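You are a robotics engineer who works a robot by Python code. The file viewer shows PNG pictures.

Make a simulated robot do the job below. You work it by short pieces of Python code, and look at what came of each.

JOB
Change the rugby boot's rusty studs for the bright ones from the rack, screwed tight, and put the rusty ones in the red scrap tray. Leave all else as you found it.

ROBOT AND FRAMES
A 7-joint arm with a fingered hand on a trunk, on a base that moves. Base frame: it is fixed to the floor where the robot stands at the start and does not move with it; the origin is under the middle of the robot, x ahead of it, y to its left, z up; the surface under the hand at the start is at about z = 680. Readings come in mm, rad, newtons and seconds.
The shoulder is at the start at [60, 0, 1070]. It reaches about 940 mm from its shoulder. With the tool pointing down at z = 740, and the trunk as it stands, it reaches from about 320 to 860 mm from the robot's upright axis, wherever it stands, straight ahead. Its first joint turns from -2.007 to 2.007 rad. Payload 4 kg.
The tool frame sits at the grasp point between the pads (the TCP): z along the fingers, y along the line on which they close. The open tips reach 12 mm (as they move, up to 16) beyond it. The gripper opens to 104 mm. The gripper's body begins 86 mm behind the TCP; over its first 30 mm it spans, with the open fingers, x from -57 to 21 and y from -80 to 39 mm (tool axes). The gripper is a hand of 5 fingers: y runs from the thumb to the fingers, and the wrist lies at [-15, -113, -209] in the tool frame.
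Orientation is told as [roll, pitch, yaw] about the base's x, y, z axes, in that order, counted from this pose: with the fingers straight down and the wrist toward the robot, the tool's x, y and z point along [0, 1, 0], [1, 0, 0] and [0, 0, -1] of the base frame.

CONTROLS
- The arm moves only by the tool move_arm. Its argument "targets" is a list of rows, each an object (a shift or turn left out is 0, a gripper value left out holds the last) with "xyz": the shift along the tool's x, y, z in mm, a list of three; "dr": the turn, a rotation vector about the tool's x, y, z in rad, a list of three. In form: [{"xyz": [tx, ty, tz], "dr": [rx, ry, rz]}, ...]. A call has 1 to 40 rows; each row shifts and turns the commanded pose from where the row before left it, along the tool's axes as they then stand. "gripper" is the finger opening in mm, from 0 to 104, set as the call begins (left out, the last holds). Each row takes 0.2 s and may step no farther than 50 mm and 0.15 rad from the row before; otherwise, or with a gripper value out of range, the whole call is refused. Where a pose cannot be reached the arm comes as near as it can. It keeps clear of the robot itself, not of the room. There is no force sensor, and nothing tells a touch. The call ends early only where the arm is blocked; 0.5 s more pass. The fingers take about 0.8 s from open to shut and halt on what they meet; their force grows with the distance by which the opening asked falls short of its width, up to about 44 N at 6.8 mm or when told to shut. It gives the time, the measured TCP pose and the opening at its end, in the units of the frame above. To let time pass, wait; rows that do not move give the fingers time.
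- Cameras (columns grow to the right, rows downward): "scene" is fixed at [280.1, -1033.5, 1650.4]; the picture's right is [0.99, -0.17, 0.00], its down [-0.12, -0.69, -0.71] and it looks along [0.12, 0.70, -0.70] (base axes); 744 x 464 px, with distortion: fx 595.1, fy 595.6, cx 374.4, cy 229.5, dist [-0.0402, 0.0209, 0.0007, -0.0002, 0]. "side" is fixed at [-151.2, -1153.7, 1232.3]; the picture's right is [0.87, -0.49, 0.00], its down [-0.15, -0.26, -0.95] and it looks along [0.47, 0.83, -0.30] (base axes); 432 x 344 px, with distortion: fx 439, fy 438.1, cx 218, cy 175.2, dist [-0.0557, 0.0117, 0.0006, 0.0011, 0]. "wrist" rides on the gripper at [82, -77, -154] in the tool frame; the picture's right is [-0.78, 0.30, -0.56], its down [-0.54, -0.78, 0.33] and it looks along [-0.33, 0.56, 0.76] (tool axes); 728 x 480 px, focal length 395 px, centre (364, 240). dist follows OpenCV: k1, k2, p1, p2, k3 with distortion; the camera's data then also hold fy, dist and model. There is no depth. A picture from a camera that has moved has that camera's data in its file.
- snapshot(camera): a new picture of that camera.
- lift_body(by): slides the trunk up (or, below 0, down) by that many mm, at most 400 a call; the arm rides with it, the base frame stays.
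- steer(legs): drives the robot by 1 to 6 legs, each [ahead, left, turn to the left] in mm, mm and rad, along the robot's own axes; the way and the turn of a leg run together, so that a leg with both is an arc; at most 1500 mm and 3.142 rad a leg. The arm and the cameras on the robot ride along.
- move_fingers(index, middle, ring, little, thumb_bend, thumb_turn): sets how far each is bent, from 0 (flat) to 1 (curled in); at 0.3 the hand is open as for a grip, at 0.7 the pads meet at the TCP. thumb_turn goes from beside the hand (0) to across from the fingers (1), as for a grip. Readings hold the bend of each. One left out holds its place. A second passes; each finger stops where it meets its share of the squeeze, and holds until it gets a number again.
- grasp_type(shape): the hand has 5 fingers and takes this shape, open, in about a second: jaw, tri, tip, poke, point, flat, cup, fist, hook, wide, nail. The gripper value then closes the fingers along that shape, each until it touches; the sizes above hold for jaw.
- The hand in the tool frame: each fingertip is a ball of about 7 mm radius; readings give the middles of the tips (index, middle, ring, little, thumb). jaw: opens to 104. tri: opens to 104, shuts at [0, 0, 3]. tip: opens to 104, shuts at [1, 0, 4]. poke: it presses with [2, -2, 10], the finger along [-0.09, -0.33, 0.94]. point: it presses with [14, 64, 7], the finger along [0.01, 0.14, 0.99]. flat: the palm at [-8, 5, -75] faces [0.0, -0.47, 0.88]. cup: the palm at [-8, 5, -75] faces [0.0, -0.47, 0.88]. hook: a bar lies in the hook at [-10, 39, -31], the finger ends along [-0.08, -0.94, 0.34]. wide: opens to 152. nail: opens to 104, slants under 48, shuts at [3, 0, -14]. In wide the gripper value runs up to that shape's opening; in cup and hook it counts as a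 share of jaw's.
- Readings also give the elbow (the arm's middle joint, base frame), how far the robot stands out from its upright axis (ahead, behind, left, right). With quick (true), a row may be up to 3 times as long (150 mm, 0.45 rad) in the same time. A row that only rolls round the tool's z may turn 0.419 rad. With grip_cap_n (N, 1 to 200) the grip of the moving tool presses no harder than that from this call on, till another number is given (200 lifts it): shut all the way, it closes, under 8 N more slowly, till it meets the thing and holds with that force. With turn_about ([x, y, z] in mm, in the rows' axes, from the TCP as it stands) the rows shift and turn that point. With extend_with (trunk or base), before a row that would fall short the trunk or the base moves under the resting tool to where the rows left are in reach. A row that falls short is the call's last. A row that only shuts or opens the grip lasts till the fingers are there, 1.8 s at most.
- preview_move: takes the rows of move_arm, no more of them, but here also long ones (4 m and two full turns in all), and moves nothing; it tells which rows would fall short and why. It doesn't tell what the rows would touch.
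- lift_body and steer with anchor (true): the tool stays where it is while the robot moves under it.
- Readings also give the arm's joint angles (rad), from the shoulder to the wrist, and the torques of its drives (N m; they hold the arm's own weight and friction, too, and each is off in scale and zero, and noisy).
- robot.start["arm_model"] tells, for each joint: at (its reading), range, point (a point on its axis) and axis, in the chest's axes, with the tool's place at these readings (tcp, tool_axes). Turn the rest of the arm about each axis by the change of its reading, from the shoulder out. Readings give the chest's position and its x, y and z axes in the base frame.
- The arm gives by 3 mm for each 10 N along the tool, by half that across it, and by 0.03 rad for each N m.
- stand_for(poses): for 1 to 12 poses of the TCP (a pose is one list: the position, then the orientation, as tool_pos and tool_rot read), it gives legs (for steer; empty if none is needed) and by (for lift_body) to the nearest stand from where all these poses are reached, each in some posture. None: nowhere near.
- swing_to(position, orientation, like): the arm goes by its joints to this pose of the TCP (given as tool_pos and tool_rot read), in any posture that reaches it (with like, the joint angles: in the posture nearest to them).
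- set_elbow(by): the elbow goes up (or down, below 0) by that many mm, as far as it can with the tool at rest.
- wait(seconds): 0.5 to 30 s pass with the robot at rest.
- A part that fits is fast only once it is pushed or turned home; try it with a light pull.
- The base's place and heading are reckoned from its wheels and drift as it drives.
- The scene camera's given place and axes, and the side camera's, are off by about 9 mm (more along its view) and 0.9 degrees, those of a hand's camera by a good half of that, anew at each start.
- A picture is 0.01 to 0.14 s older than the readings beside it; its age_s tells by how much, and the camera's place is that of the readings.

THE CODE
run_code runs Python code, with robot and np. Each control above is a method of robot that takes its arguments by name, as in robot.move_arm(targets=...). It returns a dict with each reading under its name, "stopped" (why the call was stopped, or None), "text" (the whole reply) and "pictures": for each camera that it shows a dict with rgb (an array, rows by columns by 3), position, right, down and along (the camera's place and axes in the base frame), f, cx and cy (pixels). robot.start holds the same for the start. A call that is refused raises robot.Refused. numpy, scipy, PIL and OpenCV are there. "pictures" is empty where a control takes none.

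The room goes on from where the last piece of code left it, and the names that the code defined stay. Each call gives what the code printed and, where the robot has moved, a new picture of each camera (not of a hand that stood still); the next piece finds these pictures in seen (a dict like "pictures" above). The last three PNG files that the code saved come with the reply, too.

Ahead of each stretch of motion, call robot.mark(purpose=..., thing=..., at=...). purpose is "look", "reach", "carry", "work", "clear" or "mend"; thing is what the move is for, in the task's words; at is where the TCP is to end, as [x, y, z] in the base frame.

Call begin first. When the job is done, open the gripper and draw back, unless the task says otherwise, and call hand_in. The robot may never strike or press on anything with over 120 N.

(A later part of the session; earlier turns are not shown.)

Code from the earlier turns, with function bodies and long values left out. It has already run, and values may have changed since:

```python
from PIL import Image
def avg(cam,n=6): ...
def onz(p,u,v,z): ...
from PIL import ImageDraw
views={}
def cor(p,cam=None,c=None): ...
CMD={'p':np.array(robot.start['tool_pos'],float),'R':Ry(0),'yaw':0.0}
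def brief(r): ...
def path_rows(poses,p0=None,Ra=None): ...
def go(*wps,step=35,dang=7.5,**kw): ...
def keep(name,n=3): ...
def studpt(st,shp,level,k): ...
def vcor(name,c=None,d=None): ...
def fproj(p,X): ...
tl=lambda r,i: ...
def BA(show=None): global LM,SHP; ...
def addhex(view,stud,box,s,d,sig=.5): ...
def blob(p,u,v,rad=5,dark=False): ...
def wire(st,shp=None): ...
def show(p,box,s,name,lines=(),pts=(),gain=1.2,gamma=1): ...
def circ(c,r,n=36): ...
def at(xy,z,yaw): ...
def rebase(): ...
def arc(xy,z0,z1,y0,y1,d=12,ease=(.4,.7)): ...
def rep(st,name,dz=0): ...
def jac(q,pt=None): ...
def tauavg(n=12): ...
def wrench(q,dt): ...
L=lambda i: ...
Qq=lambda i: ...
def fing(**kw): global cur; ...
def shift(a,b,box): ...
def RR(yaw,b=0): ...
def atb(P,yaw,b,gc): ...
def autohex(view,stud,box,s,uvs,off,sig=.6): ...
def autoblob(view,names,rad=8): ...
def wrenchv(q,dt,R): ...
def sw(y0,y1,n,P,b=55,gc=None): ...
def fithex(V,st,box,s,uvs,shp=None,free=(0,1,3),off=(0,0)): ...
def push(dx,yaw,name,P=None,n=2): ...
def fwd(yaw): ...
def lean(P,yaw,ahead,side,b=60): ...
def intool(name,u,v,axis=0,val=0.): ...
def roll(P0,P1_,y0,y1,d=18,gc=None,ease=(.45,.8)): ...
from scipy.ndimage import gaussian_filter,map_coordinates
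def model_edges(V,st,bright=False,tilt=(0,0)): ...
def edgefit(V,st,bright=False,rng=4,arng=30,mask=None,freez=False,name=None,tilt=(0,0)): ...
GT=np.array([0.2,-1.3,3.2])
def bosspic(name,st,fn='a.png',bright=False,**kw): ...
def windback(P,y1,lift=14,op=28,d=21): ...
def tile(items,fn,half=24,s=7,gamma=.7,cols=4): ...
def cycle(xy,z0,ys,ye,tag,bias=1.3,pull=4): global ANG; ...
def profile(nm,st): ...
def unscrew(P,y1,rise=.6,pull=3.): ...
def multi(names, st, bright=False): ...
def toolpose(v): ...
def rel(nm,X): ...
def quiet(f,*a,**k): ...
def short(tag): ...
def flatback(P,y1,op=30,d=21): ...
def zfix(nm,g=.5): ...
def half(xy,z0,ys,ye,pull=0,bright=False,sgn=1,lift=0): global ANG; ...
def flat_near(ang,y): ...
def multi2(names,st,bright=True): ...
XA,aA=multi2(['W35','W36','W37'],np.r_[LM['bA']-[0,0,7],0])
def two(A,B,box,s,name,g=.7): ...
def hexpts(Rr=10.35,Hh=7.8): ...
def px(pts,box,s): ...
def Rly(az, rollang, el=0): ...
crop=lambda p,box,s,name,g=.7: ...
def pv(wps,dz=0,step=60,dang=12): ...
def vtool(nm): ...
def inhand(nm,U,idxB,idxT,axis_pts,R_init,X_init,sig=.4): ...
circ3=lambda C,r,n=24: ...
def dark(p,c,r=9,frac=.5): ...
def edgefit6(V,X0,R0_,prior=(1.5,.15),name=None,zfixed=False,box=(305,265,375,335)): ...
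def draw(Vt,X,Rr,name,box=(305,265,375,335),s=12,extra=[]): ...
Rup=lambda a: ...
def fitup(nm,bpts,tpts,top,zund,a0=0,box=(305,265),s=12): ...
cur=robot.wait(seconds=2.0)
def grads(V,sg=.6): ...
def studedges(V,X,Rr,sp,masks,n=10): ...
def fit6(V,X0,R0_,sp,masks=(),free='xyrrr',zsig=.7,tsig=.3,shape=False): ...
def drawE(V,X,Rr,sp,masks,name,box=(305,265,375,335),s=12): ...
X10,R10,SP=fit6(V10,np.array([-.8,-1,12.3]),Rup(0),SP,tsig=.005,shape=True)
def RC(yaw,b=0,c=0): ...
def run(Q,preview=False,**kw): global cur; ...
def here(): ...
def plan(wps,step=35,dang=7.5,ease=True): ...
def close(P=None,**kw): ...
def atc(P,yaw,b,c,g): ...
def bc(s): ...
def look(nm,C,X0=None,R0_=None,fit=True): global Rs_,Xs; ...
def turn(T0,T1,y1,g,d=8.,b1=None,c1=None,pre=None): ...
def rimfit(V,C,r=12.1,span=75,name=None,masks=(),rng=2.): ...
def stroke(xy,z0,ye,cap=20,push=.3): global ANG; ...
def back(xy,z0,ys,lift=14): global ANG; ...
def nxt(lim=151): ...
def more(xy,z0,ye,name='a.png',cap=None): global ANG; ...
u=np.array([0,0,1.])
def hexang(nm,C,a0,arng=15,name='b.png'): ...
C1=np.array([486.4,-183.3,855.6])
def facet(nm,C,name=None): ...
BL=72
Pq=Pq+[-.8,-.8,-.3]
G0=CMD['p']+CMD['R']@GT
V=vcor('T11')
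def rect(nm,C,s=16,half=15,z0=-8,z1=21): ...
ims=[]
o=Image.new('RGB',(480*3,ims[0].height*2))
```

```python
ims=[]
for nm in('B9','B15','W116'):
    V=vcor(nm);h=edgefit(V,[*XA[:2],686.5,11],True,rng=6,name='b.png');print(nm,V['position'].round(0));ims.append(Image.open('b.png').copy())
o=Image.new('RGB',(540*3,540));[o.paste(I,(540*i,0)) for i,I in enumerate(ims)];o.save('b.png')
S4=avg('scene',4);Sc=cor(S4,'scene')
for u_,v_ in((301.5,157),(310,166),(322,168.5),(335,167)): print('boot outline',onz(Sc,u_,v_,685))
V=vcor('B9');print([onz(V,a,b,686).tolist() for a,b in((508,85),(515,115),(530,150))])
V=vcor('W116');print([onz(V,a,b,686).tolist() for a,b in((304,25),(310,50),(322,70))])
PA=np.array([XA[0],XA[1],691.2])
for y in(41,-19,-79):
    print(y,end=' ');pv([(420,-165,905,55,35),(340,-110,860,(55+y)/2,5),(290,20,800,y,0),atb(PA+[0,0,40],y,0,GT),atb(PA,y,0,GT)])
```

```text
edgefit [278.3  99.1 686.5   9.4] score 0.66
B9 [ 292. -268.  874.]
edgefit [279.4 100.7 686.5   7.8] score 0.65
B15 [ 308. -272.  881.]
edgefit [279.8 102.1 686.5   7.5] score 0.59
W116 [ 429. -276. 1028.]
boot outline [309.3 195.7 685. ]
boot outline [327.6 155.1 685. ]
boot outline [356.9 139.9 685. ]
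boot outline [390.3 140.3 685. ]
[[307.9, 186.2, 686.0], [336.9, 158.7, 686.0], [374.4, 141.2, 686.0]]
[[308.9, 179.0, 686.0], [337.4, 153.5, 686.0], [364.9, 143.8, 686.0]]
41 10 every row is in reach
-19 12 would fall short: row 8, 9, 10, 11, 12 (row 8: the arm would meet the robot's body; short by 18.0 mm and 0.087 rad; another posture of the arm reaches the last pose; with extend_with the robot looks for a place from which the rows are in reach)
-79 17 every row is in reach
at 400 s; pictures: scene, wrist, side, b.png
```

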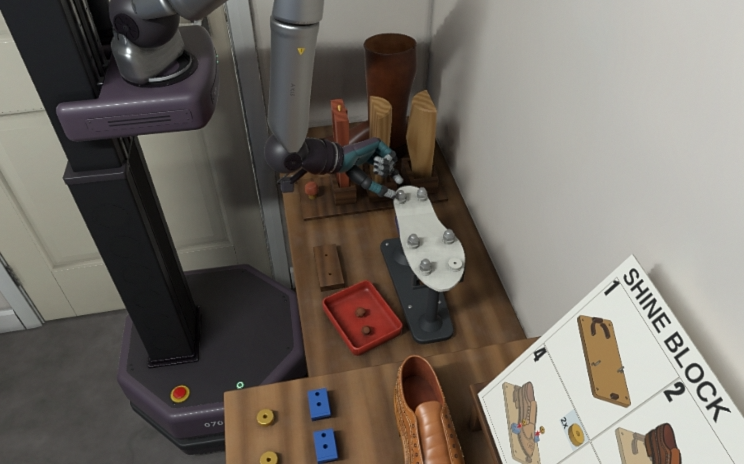

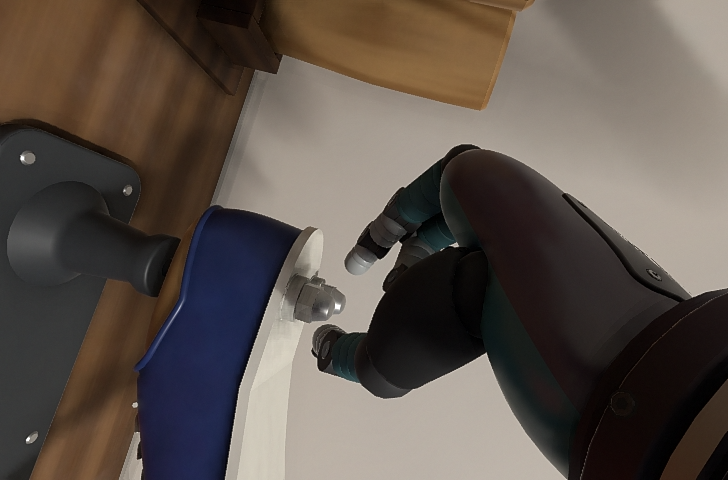

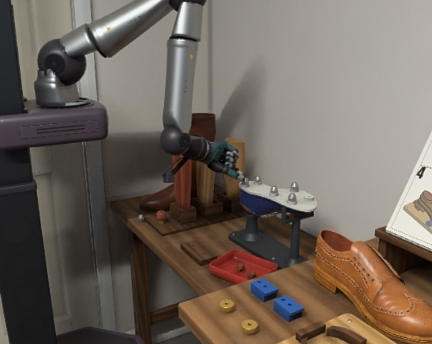

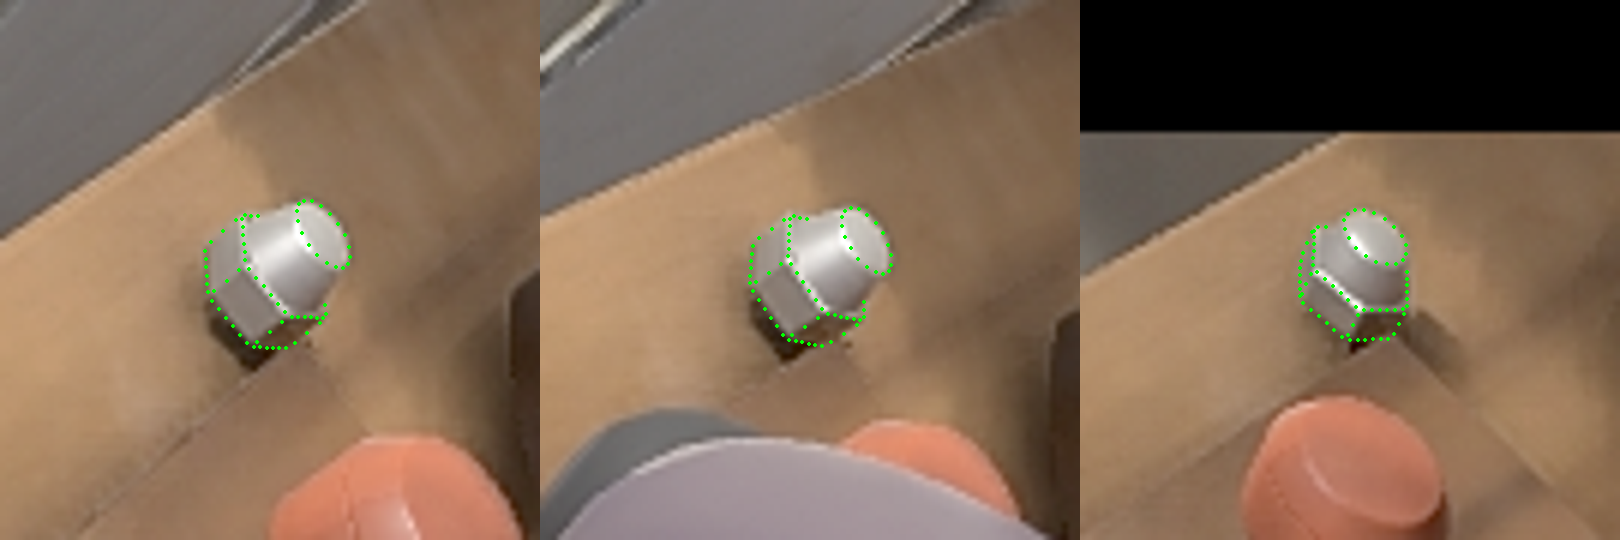

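```python
XA=np.array([279.4,100.7,686.5]);PA=XA+[0,0,4.7];YA=88
robot.mark(purpose='reach',thing='second bright stud',at=[float(v) for v in atb(PA,YA,0,GT)[:3]])
Q1=plan([(425,-165,895,66,40),(330,-115,865,77,10),(286,-10,815,85,0),(280,85,772,YA,0)],step=32,dang=6.5)
pre=np.array(atb(PA+[0,0,36],YA,0,GT)+(0,))
Q=list(Q1[:-1])+[np.array((280,88,768,YA,0,0)),np.array((279.6,97,755,YA,0,0)),pre+[0,0,14,0,0,0],pre+[0,0,5,0,0,0],pre]
r=quiet(run,Q+[atb(PA,YA,0,GT)],preview=True);print(len(Q),r['text'][:200]);print(np.array(Q).round(0)[-8:])
if r['text'].startswith('every'):
    run(Q,gripper=27);keep('A1',4);V=vcor('A1');p,R=toolpose(views['A1'])
    h=edgefit(V,[*XA[:2],XA[2]+(p[2]-(cur['tool_pos'][2]+CMD['p'][2]+p[2])/3),8],True,rng=6,name='b.png');print(rel('A1',h),p.round(1))
    c=fproj(V,XA);show(V,(int(c[0])-90,int(c[1])-80,int(c[0])+90,int(c[1])+80),5,'a.png',gamma=.7)
```

```text
20 every row is in reach
fingertips at the last pose, as now bent (base frame): [[283.0, 125.0, 689.0], [291.0, 98.0, 740.0], [307.0, 95.0, 748.0], [318.0, 93.0, 755.0], [281.0, 80.0, 690.0]]
[[285.  13. 804.  86.   0.   0.]
 [283.  42. 791.  87.   0.   0.]
 [281.  71. 778.  88.   0.   0.]
 [280.  88. 768.  88.   0.   0.]
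 [280.  97. 755.  88.   0.   0.]
 [280. 102. 744.  88.   0.   0.]
 [280. 102. 735.  88.   0.   0.]
 [280. 102. 730.  88.   0.   0.]]
stopped None t 404.5 pos [282.3, 102.9, 729.3] rot(deg) [-0.1  0.1 87.9] w 24.8 | cmd [279.6 102.  730.4] 88.0
  tips [[1.1, 20.0, 3.9], [-9.0, -3.2, -46.5], [-24.5, -6.9, -54.8], [-36.1, -9.2, -60.8], [-0.7, -21.5, 2.8]] bend [0.59, 0.93, 0.95, 0.96, 0.61, 1.0]
  q [0.003, 1.328, -0.035, 2.126, -1.182, -0.744, -0.476] tau [-0.33, -14.95, 0.07, 1.52, -0.18, -0.87, -0.03] elbow [399.9, -1.6, 1273.7] chest [1.9, -0.1, 1189.1]
edgefit [279.6 102.9 686.6   9.6] score 0.67
[ 4.1  0.6 43.4] [283.6 102.4 729.9]
at 405 s; pictures: scene, wrist, side, b.png, a.png
```

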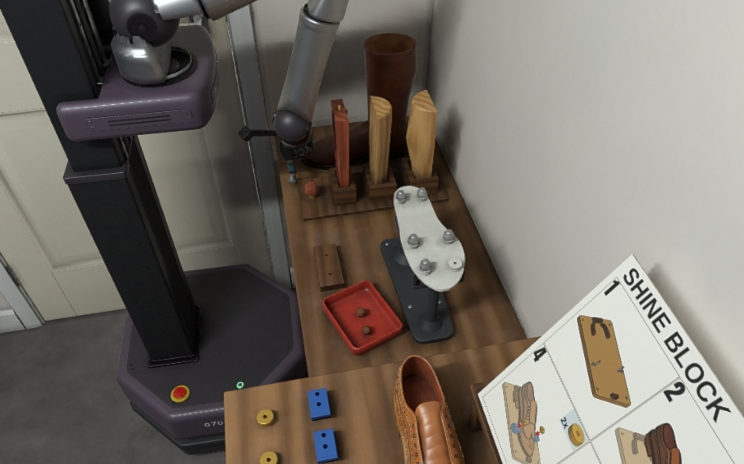

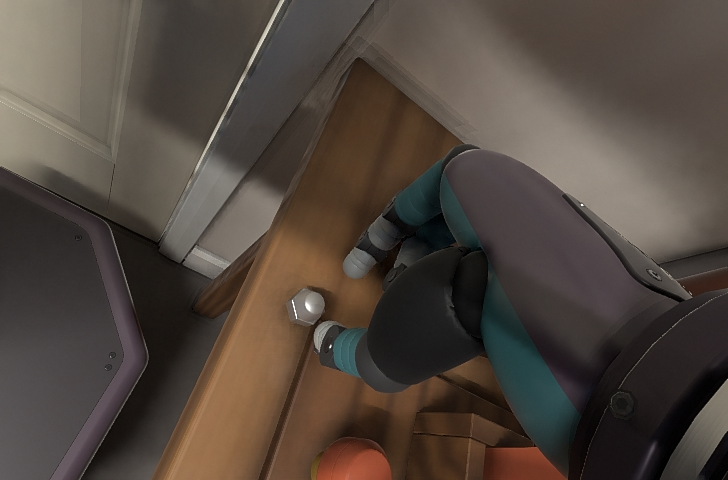

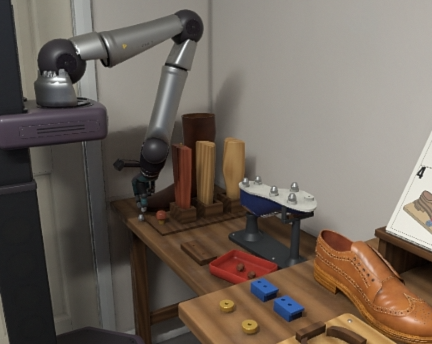

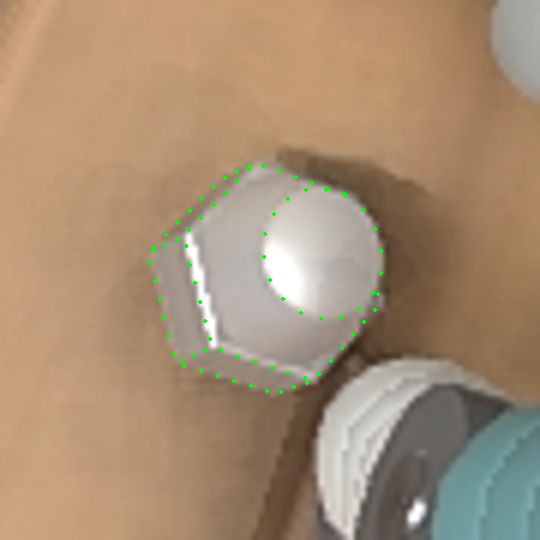

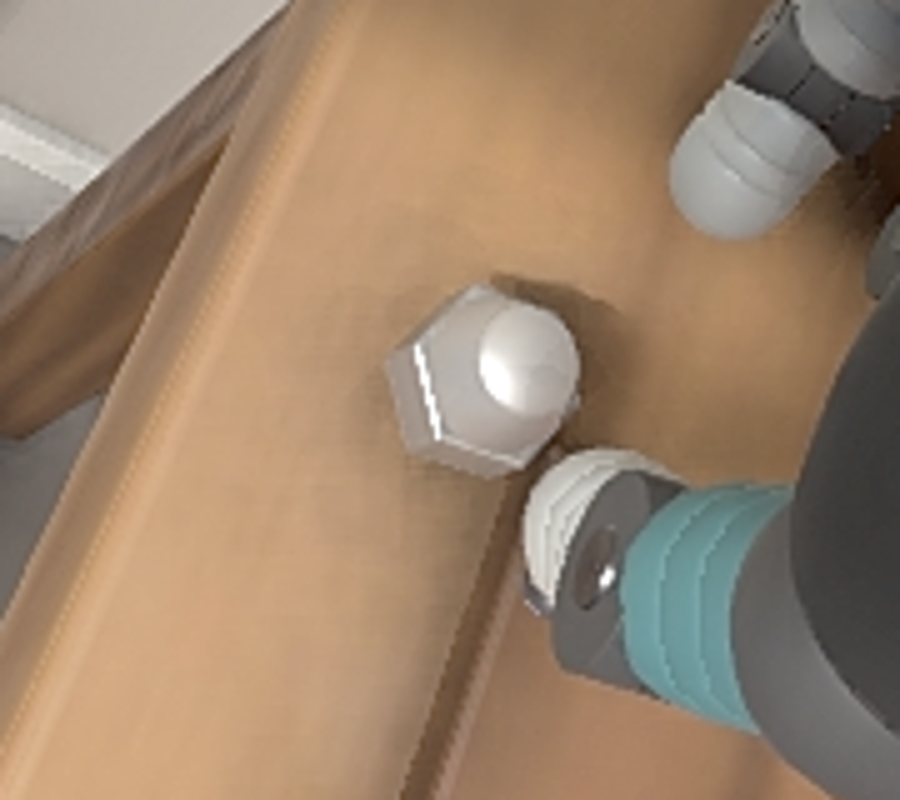

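```python
bx=(int(c[0])-90,int(c[1])-80)
print('board top edge',[onz(V,*px(q,bx,5),689.3).tolist() for q in((555,445),(432,800))],'bottom',[onz(V,*px(q,bx,5),681).tolist() for q in((508,485),(400,800))])
rl=rel('A1',h);d=CMD['R']@np.array([rl[0]-.2,rl[1]+1.2,0])*.9;YA=91
G0=CMD['p']+CMD['R']@GT
run([atb(G0+d*.7+[0,0,-6],89,0,GT),atb(G0+d+[0,0,-14],90,0,GT),atb(G0+d+[0,0,-20],YA,0,GT),atb(G0+d+[0,0,-23],YA,0,GT)])
keep('A2',4);V=vcor('A2');p,R=toolpose(views['A2'])
h=edgefit(V,[*h[:2],XA[2]+(p[2]-(cur['tool_pos'][2]+CMD['p'][2]+p[2])/3),9],True,rng=5,name='b.png');print(rel('A2',h),p.round(1))
```

```text
board top edge [[291.2, 101.0, 689.3], [292.1, 60.9, 689.3]] bottom [[290.9, 97.2, 681.0], [292.2, 61.1, 681.0]]
stopped None t 405.8 pos [278.5, 104.7, 706.4] rot(deg) [ 0.2  0.3 91. ] w 24.8 | cmd [276.1 103.7 707.4] 91.0
  tips [[1.1, 20.0, 3.9], [-9.0, -3.2, -46.5], [-24.5, -6.9, -54.8], [-36.1, -9.2, -60.8], [-0.7, -21.5, 2.8]] bend [0.59, 0.93, 0.95, 0.96, 0.61, 1.0]
  q [-0.01, 1.398, -0.037, 2.065, -1.206, -0.735, -0.492] tau [0.03, -15.3, 0.11, 1.62, -0.18, -0.86, -0.07] elbow [406.5, 5.8, 1250.6] chest [1.9, -0.1, 1189.2]
edgefit [279.5 104.2 686.3   9.7] score 0.64
[-0.4 -1.  20.3] [279.  105.3 706.6]
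at 406 s; pictures: scene, wrist, side, b.png
```

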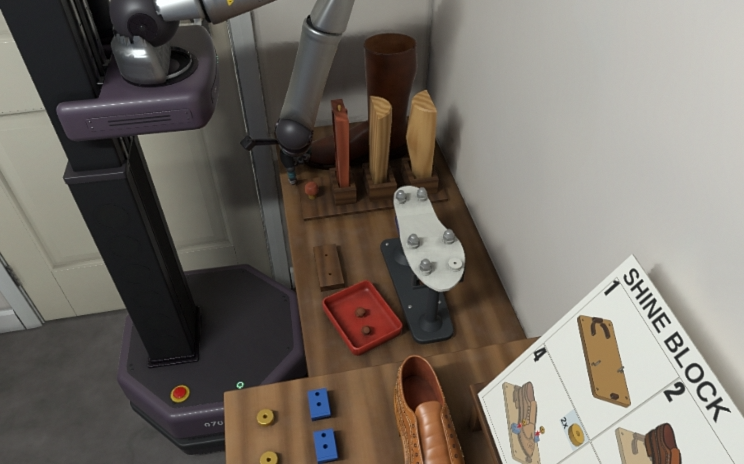

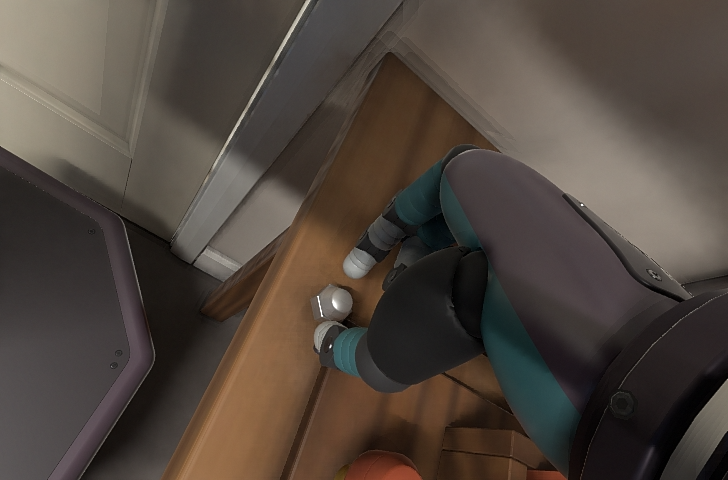

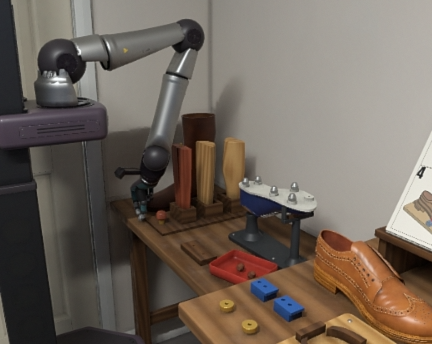

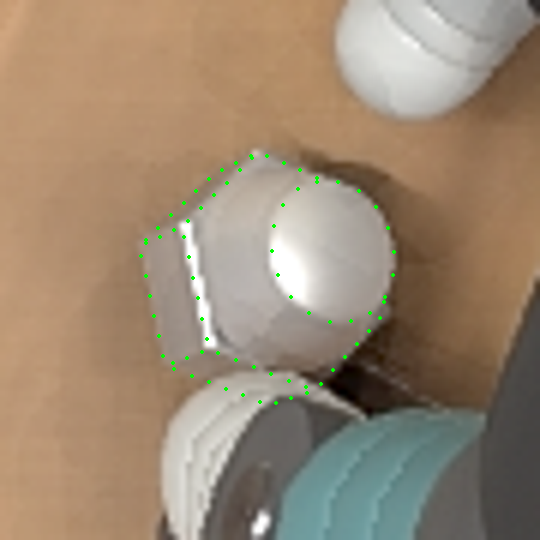

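```python
G0=CMD['p']+CMD['R']@GT;d=CMD['R']@np.array([-.3,.1,0]);YA=94
run([atb(G0+d+[0,0,-4],92,0,GT),atb(G0+d+[0,0,-9],93.5,0,GT),atb(G0+d+[0,0,-12],YA,0,GT)])
keep('A3',4);V=vcor('A3');p,R=toolpose(views['A3'])
h=edgefit(V,[*h[:2],XA[2]+(p[2]-(cur['tool_pos'][2]+CMD['p'][2]-.8+p[2])/3),9],True,rng=4,name='b.png');print(rel('A3',h),p.round(1))
show(vtool('A3'),(300,245,390,375),7,'a.png',gamma=.7,gain=1.05)
```

```text
stopped None t 406.7 pos [279.2, 104.0, 694.6] rot(deg) [ 0.2  0.2 93.7] w 24.8 | cmd [276.4 103.9 695.4] 94.0
  tips [[1.1, 20.0, 3.9], [-9.0, -3.2, -46.5], [-24.5, -6.9, -54.8], [-36.1, -9.2, -60.8], [-0.7, -21.5, 2.8]] bend [0.59, 0.93, 0.95, 0.96, 0.61, 1.0]
  q [-0.021, 1.428, -0.04, 2.023, -1.253, -0.723, -0.476] tau [-0.72, -15.26, 0.06, 1.49, -0.3, -0.7, 0.03] elbow [408.2, 7.8, 1239.3] chest [1.9, -0.1, 1189.2]
edgefit [277.6 103.3 686.1   8.6] score 0.73
[ 0.4 -1.1  7.9] [278.  104.5 694. ]
at 407 s; pictures: scene, wrist, side, b.png, a.png
```

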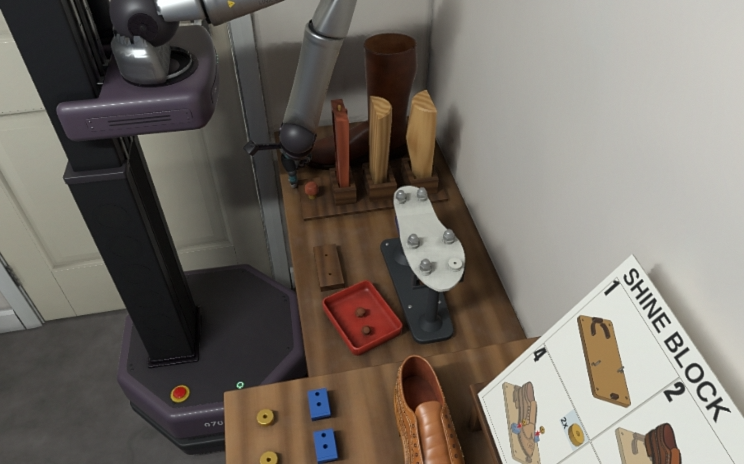

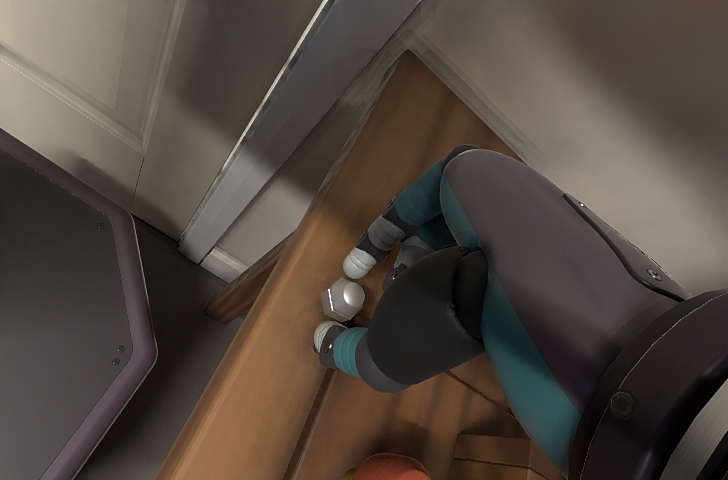

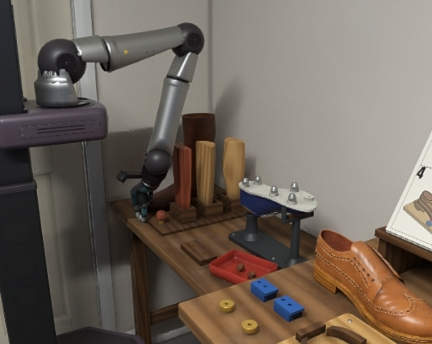

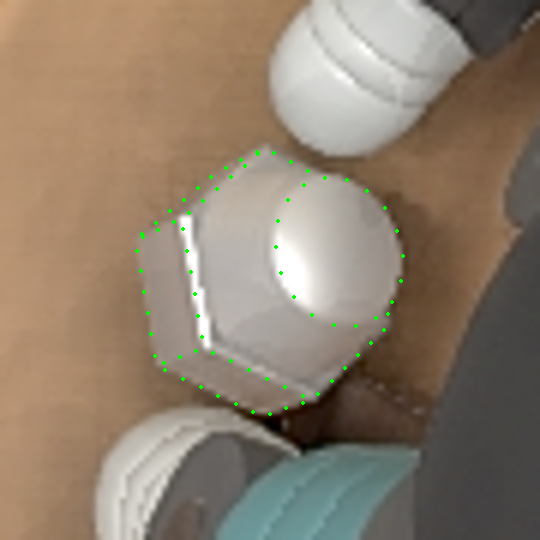

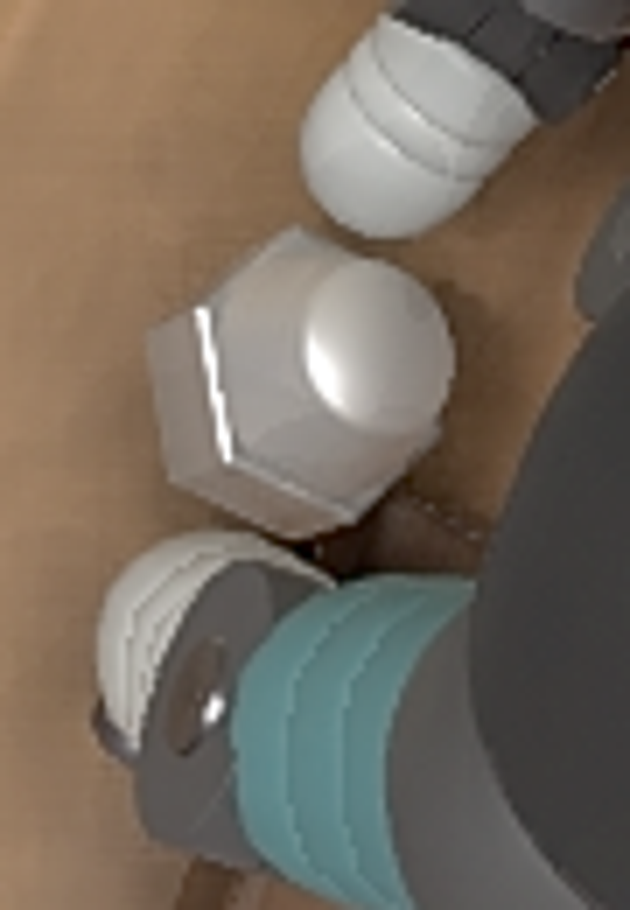

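```python
close(grip_cap_n=10);keep('A4',3)
show(vtool('A4'),(305,265,375,335),10,'s.png',gamma=.8,gain=1.05)
tt=cur['fingertips'];gap=tt[0][1]-tt[4][1];print('gap',gap)
if 25<gap<33:
    robot.mark(purpose='carry',thing='second bright stud to the toe hole',at=[545.,-383.,883.])
    p0=CMD['p'].copy();run([(*(p0+[0,0,z]),YA,0) for z in(3,10,18,26)])
    keep('A5',6);Vt=vtool('A5');MK=[(347.5,275.5,13.5),(331,325,15),(345,330,16),(356,331,15),(366,332,15)]
    Xs,Rs_,_=fit6(Vt,np.array([.4,-1.1,8.]),Rup(0),SP,MK,zsig=1.);drawE(Vt,Xs,Rs_,SP,MK,'a.png')
```

```text
stopped None t 408.2 pos [279.1, 104.5, 694.2] rot(deg) [ 0.2  0.2 93.7] w 14.2 | cmd [276.4 103.9 695.4] 94.0
  tips [[0.9, 12.8, 3.5], [-8.8, -3.5, -54.2], [-25.6, -6.9, -61.7], [-35.8, -6.8, -67.0], [-0.1, -14.7, 3.2]] bend [0.65, 0.97, 0.99, 1.0, 0.64, 1.0]
  q [-0.023, 1.428, -0.038, 2.023, -1.25, -0.723, -0.478] tau [-0.42, -15.53, 0.41, 1.83, -0.24, -0.8, 0.01] elbow [407.9, 7.6, 1237.8] chest [1.9, -0.1, 1189.1]
gap 27.5
stopped None t 409.5 pos [278.1, 104.2, 719.0] rot(deg) [ 0.2  0.4 93.7] w 14.2 | cmd [276.4 103.9 721.4] 94.0
  tips [[0.9, 12.8, 3.5], [-7.5, -1.8, -58.8], [-24.9, -4.7, -66.2], [-37.4, -4.9, -70.2], [-0.1, -14.7, 3.2]] bend [0.65, 1.0, 1.0, 1.0, 0.64, 1.0]
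  q [-0.023, 1.354, -0.042, 2.086, -1.267, -0.719, -0.461] tau [-0.72, -15.95, 0.26, 1.71, -0.33, -0.76, 0.05] elbow [401.9, 6.5, 1266.5] chest [1.8, -0.1, 1189.1]
score 0.66 X [ 0.4 -1.1  8. ] axis [-0.001 -0.003 -1.   ] sp [10.35  7.8   6.02 15.7 ]
at 409 s; pictures: scene, wrist, side, s.png, a.png
```

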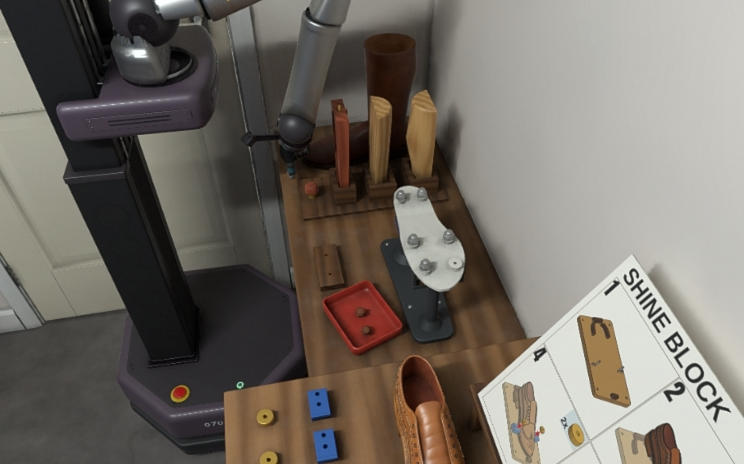

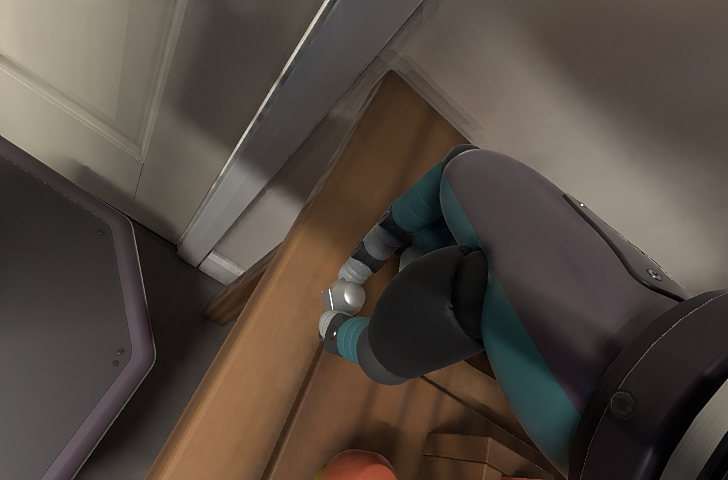

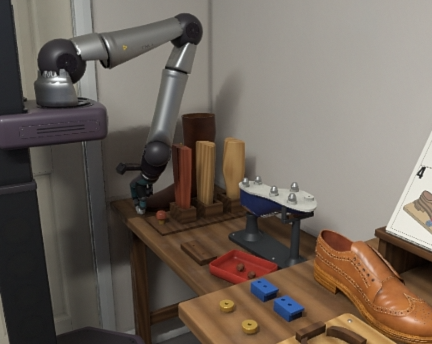

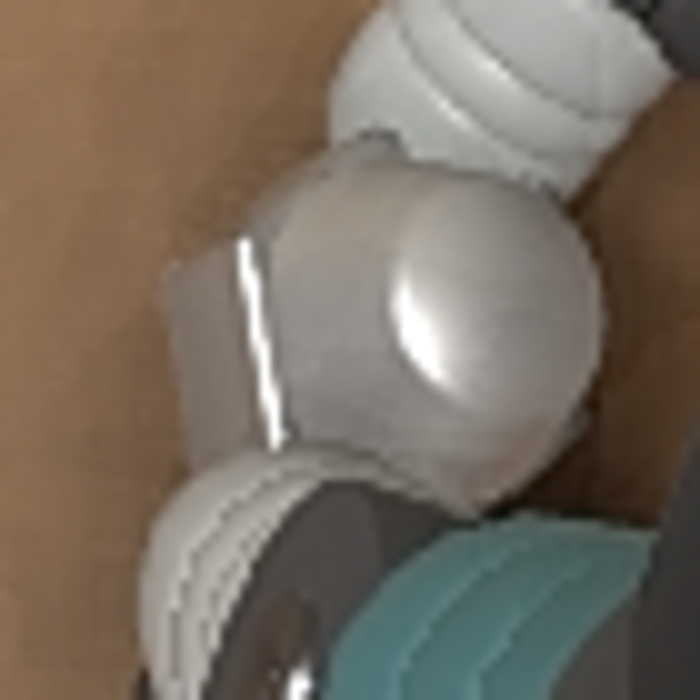

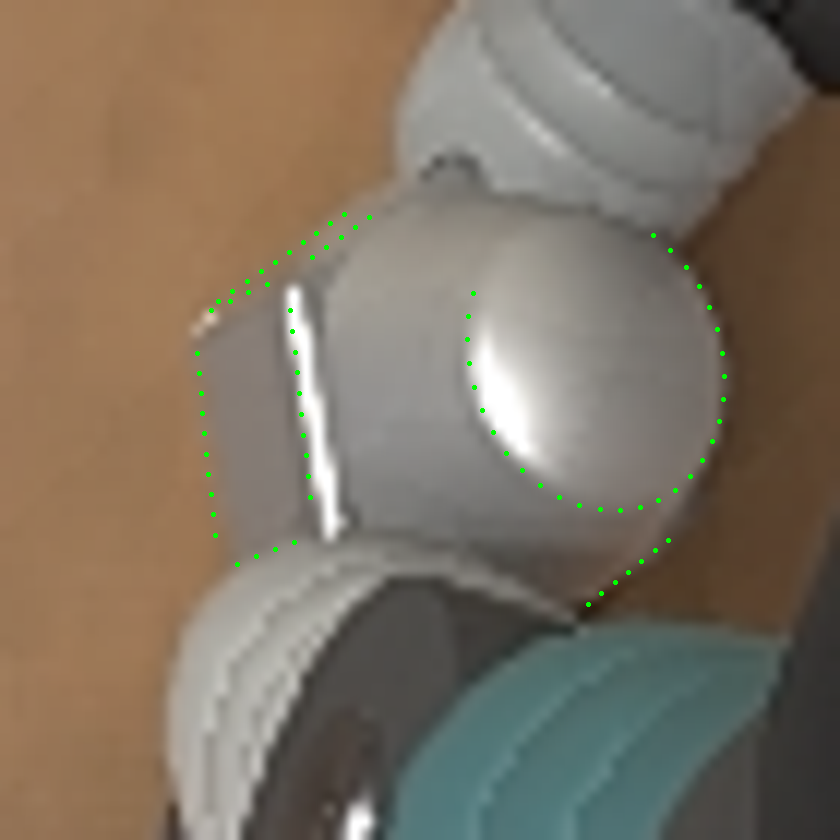

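```python
Xs,Rs_,_=fit6(Vt,np.array([.4,-1.1,8.]),Rup(-5),SP,MK,zsig=.7);drawE(Vt,Xs,Rs_,SP,MK,'a.png')
sh=-Rs_[:,2];TIP=Xs+5.6*sh;print(TIP,bc(sh))
HT=np.array([544.8,-382.9,871.3])
for y in(80,90,100):
    print(y,end=' ');pv([(281,80,765,93,0),(292,-30,825,90,0),(345,-165,895,88,0),(450,-300,925,y,0),atb(HT+[0,0,21],y,0,TIP),atb(HT+[0,0,-3],y,0,TIP),atb(HT+[0,0,-3],-104,0,TIP)])
```

```text
score 0.65 X [-0.  -0.8  8.4] axis [ 0.011 -0.005 -1.   ] sp [10.35  7.8   6.02 15.7 ]
[-0.09173522 -0.74020277 14.02987657] (np.float64(-0.6430688843258124), np.float64(0.29072744543013135))
80 27 every row is in reach
90 28 would fall short: row 11 (row 11: joint 4 at its end (1 is at the shoulder); short by 7.0 mm and 0.0 rad; another posture of the arm reaches the last pose; with extend_with the robot looks for a place from which the rows are in reach)
100 29 would fall short: row 11, 12, 13 (row 11: joint 4 at its end (1 is at the shoulder); short by 18.0 mm and 0.0 rad; another posture of the arm reaches the last pose; with extend_with the robot looks for a place from which the rows are in reach)
at 409 s; pictures: scene, wrist, side, a.png
```

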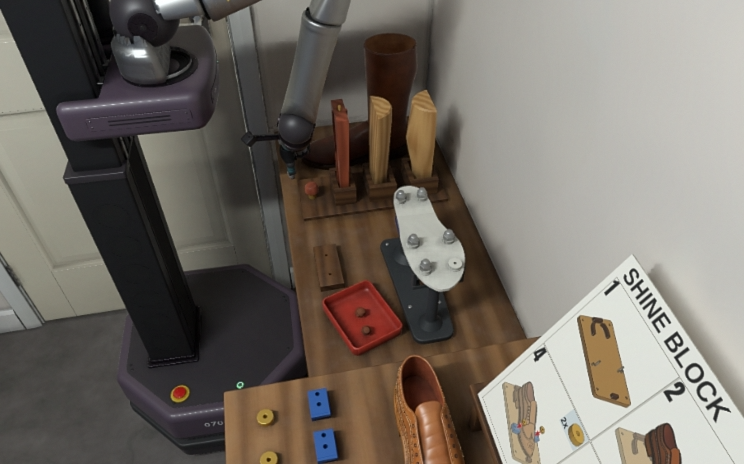

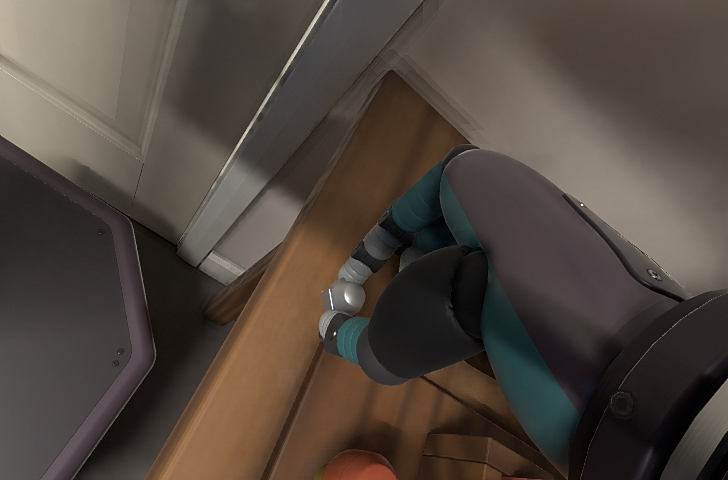

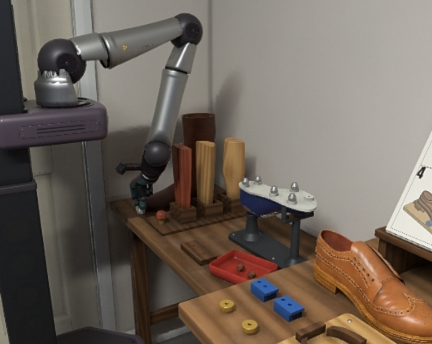

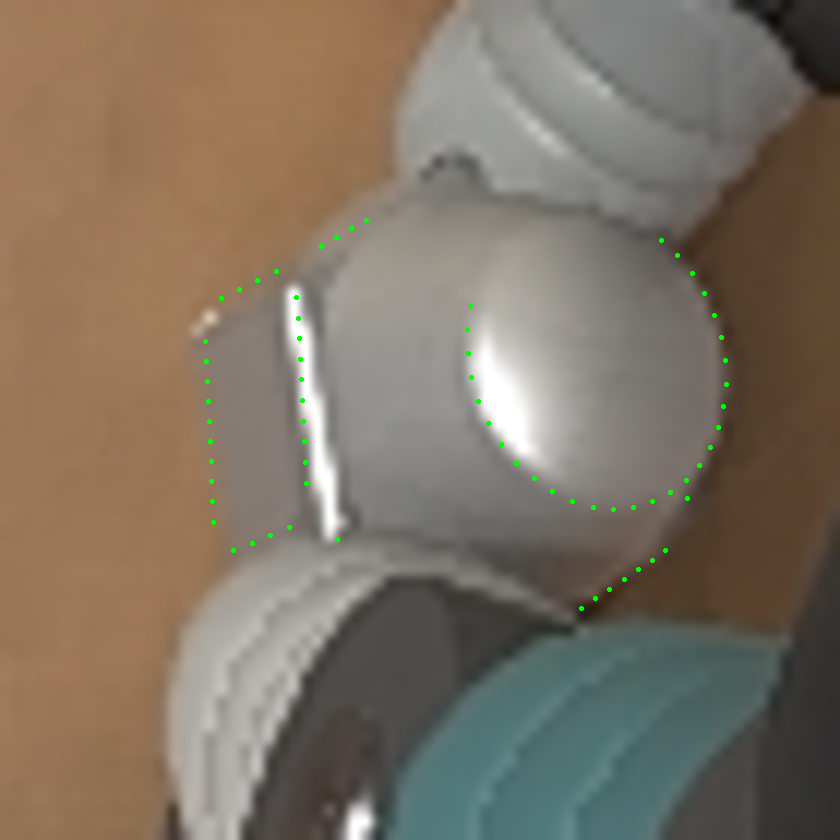

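```python
Xs,Rs_,_=fit6(Vt,np.array([.4,-1.1,8.]),Rup(6),SP,MK,zsig=.5);drawE(Vt,Xs,Rs_,SP,MK,'s.png')
sh=-Rs_[:,2];TIP=Xs+5.6*sh;print(TIP,bc(sh));YT=77
end=np.array(atc(HT+[0,0,21],YT,0,0,TIP))
Q=list(plan([(280,85,762,93,0),(290,-30,825,90,0),(345,-165,895,86,0),(450,-300,928,80,0),(530,-372,925,YT,0)],step=40,dang=6)[:-1])+[np.array((531,-373,924,YT,0,0)),end+[-4,3,13,0,0,0],end+[0,0,5,0,0,0],end]
r=quiet(run,Q,preview=True);print(len(Q),r['text'][:200]);print(np.array(Q).round(0)[-6:])
if r['text'].startswith('every') and abs(sh[0])<.08 and abs(sh[1])<.08:
    run(Q);keep('A6',6);V=vcor('A6');p,R=toolpose(views['A6'])
    show(V,(270,240,390,360),8,'a.png',lines=circ3(HT,12)+circ3(HT,2.5),gamma=1.6,gain=1.05)
```

```text
score 0.67 X [ 0.2 -0.6  8. ] axis [ 0.009 -0.03  -1.   ] sp [10.35  7.8   6.02 15.7 ]
[ 0.16094251 -0.44087161 13.61760107] (np.float64(-0.5419581836590586), np.float64(1.6923915028440075))
20 every row is in reach
fingertips at the last pose, as now bent (base frame): [[548.0, -369.0, 903.0], [554.0, -385.0, 966.0], [570.0, -391.0, 973.0], [581.0, -395.0, 977.0], [543.0, -396.0, 904.0]]
[[ 487. -333.  927.   79.    0.    0.]
 [ 516. -359.  926.   78.    0.    0.]
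 [ 531. -373.  924.   77.    0.    0.]
 [ 541. -380.  919.   77.    0.    0.]
 [ 545. -383.  911.   77.    0.    0.]
 [ 545. -383.  906.   77.    0.    0.]]
stopped None t 414.5 pos [547.4, -382.0, 906.7] rot(deg) [-0.1  0.2 76.8] w 13.8 | cmd [ 545.1 -382.5  905.9] 77.0
  tips [[0.9, 12.8, 3.5], [-7.5, -1.8, -58.8], [-24.9, -4.7, -66.2], [-37.4, -4.9, -70.2], [-0.1, -14.7, 3.2]] bend [0.65, 1.0, 1.0, 1.0, 0.64, 1.0]
  q [0.703, 1.51, -0.565, 0.387, -2.063, -1.724, 0.853] tau [-0.91, -25.88, -1.16, -6.05, 0.57, -0.54, -0.02] elbow [323.4, -224.2, 1209.0] chest [2.5, -0.3, 1187.9]
at 415 s; pictures: scene, wrist, side, s.png, a.png
```

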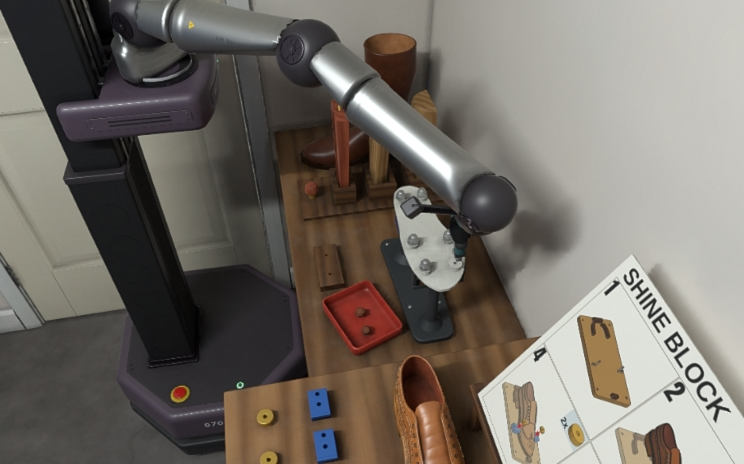

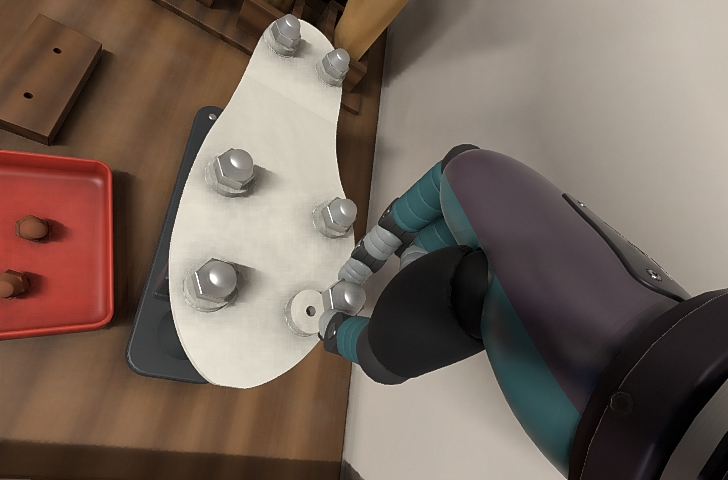

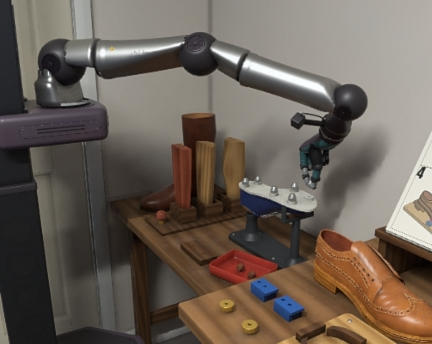

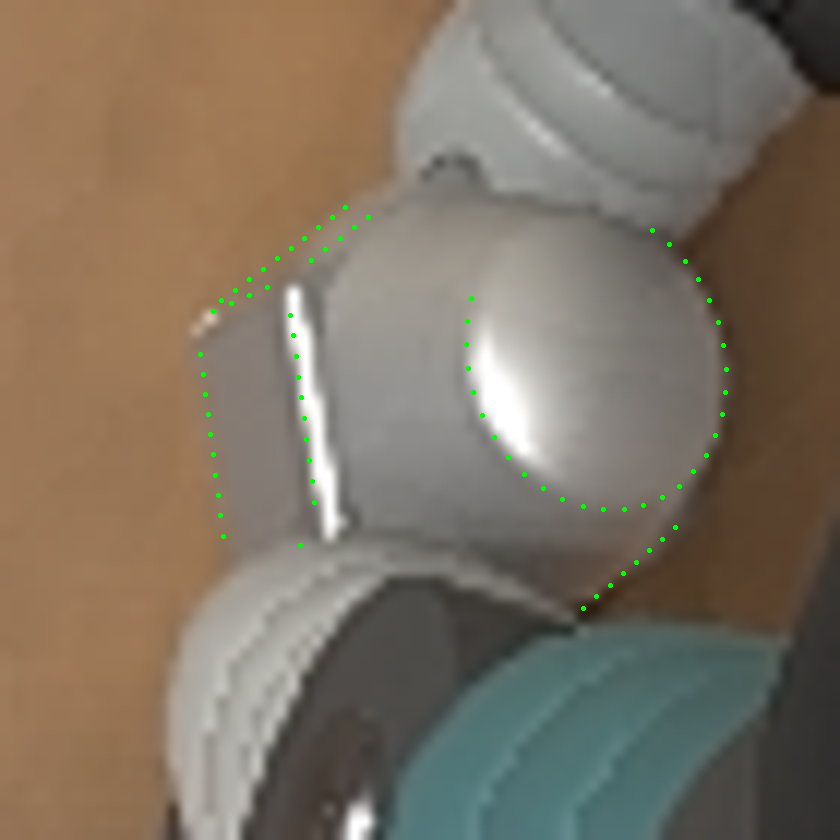

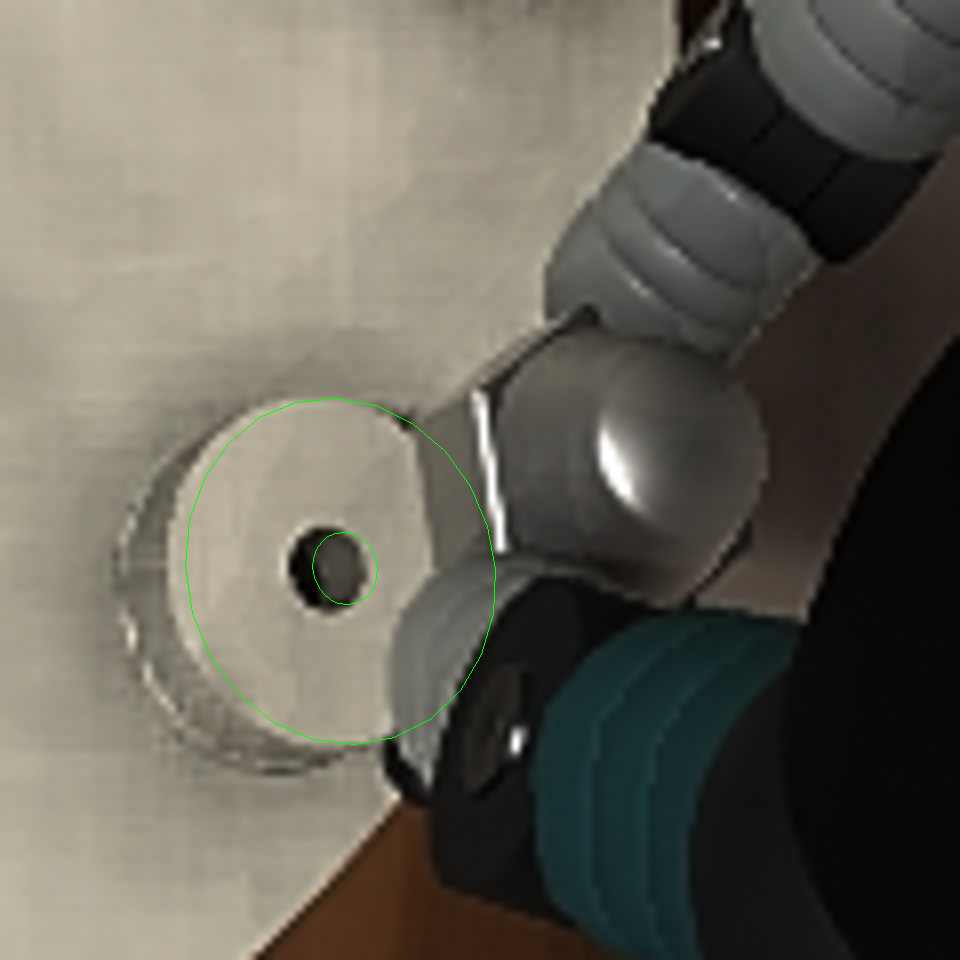

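```python
Xs,Rs_,_=fit6(vtool('A6'),Xs,Rs_,SP,MK,zsig=.5);sh=-Rs_[:,2];TIP=(TIP+Xs+5.6*sh)/2;print(TIP.round(1),bc(sh))
hc=dark(V,(310.5,310.5),9);zs=[p[2],cur['tool_pos'][2],CMD['p'][2]];print(hc,'z',np.round(zs,1))
ZT=871.6;zt=ZT+p[2]-np.mean(zs);Hh=onz(V,*hc,zt);d=Hh-(p+R@TIP);print('hole',Hh,'tip',(p+R@TIP).round(1),'d',d.round(1))
NB={k:quiet(edgefit,V,[*xy,zt,2],True)[:3]-Hh for k,xy in dict(m2=(549,-320),f1=(492,-383),m1=(482,-322)).items()};print(NB)
def holeat(nm):
    V=vcor(nm);p,R=toolpose(views[nm]);zt=ZT+(p[2]-views[nm]['r']['tool_pos'][2])/2
    E=[quiet(edgefit,V,[*(HT[:2]+o[:2]),zt,2],True,arng=9)[:3]-o for o in NB.values()];print('  hole by neighbours',np.round(E,1).tolist())
    return np.mean(E,0),p,R
robot.mark(purpose='work',thing='screw the bright stud into the toe hole',at=[545.,-383.,883.])
tc=CMD['p']+CMD['R']@TIP;dd=np.array([d[0]*.8,d[1]*.8,d[2]+3])
run([atc(tc+dd*[1,1,f],YT,0,1,TIP) for f in(.25,.6,.87,1)])
keep('A7',6);Hc,p,R=holeat('A7');print('d',(Hc-(p+R@TIP)).round(1),p.round(1))
c=rimfit(vcor('A7'),Hc,name='a.png',masks=MK,rng=1.4);print('d by rim',(c-(p+R@TIP)).round(1))
```

```text
score 0.7 X [-0.4 -1.5  8. ] axis [ 0.025  0.019 -1.   ] sp [10.35  7.8   6.02 15.7 ]
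[-0.2 -1.  13.6] (np.float64(-1.445248711632812), np.float64(-1.0828093895120403))
[309.84040385 310.74059434] z [906.3 906.7 905.9]
hole [ 543.  -383.6  871.6] tip [ 545.3 -383.3  892.7] d [ -2.3  -0.3 -21.1]
{'m2': array([ 4.67736493e+00,  6.25050767e+01, -3.20874848e-03]), 'f1': array([-5.38212003e+01, -4.04941919e-01, -3.20874848e-03]), 'm1': array([-6.19500856e+01,  6.18597276e+01, -3.20874848e-03])}
stopped None t 415.8 pos [545.5, -381.9, 888.6] rot(deg) [-0.1  1.  76.8] w 13.8 | cmd [ 543.3 -382.5  887.8] 77.0
  tips [[0.9, 12.8, 3.5], [-7.5, -1.8, -58.8], [-24.9, -4.7, -66.2], [-37.4, -4.9, -70.2], [-0.1, -14.7, 3.2]] bend [0.65, 1.0, 1.0, 1.0, 0.64, 1.0]
  q [0.7, 1.536, -0.572, 0.382, -2.063, -1.696, 0.845] tau [-0.44, -24.98, -0.86, -6.22, 0.67, -0.55, 0.05] elbow [328.9, -226.5, 1200.9] chest [2.5, -0.4, 1187.9]
  hole by neighbours [[543.6, -383.9, 871.7], [543.7, -384.0, 871.7], [543.6, -383.9, 871.7]]
d [-1.4  0.2 -3.5] [ 545.1 -382.9  888.8]
rim [ 544.  -383.8  871.7] score 0.29
d by rim [-1.   0.4 -3.5]
at 416 s; pictures: scene, wrist, side, a.png
```

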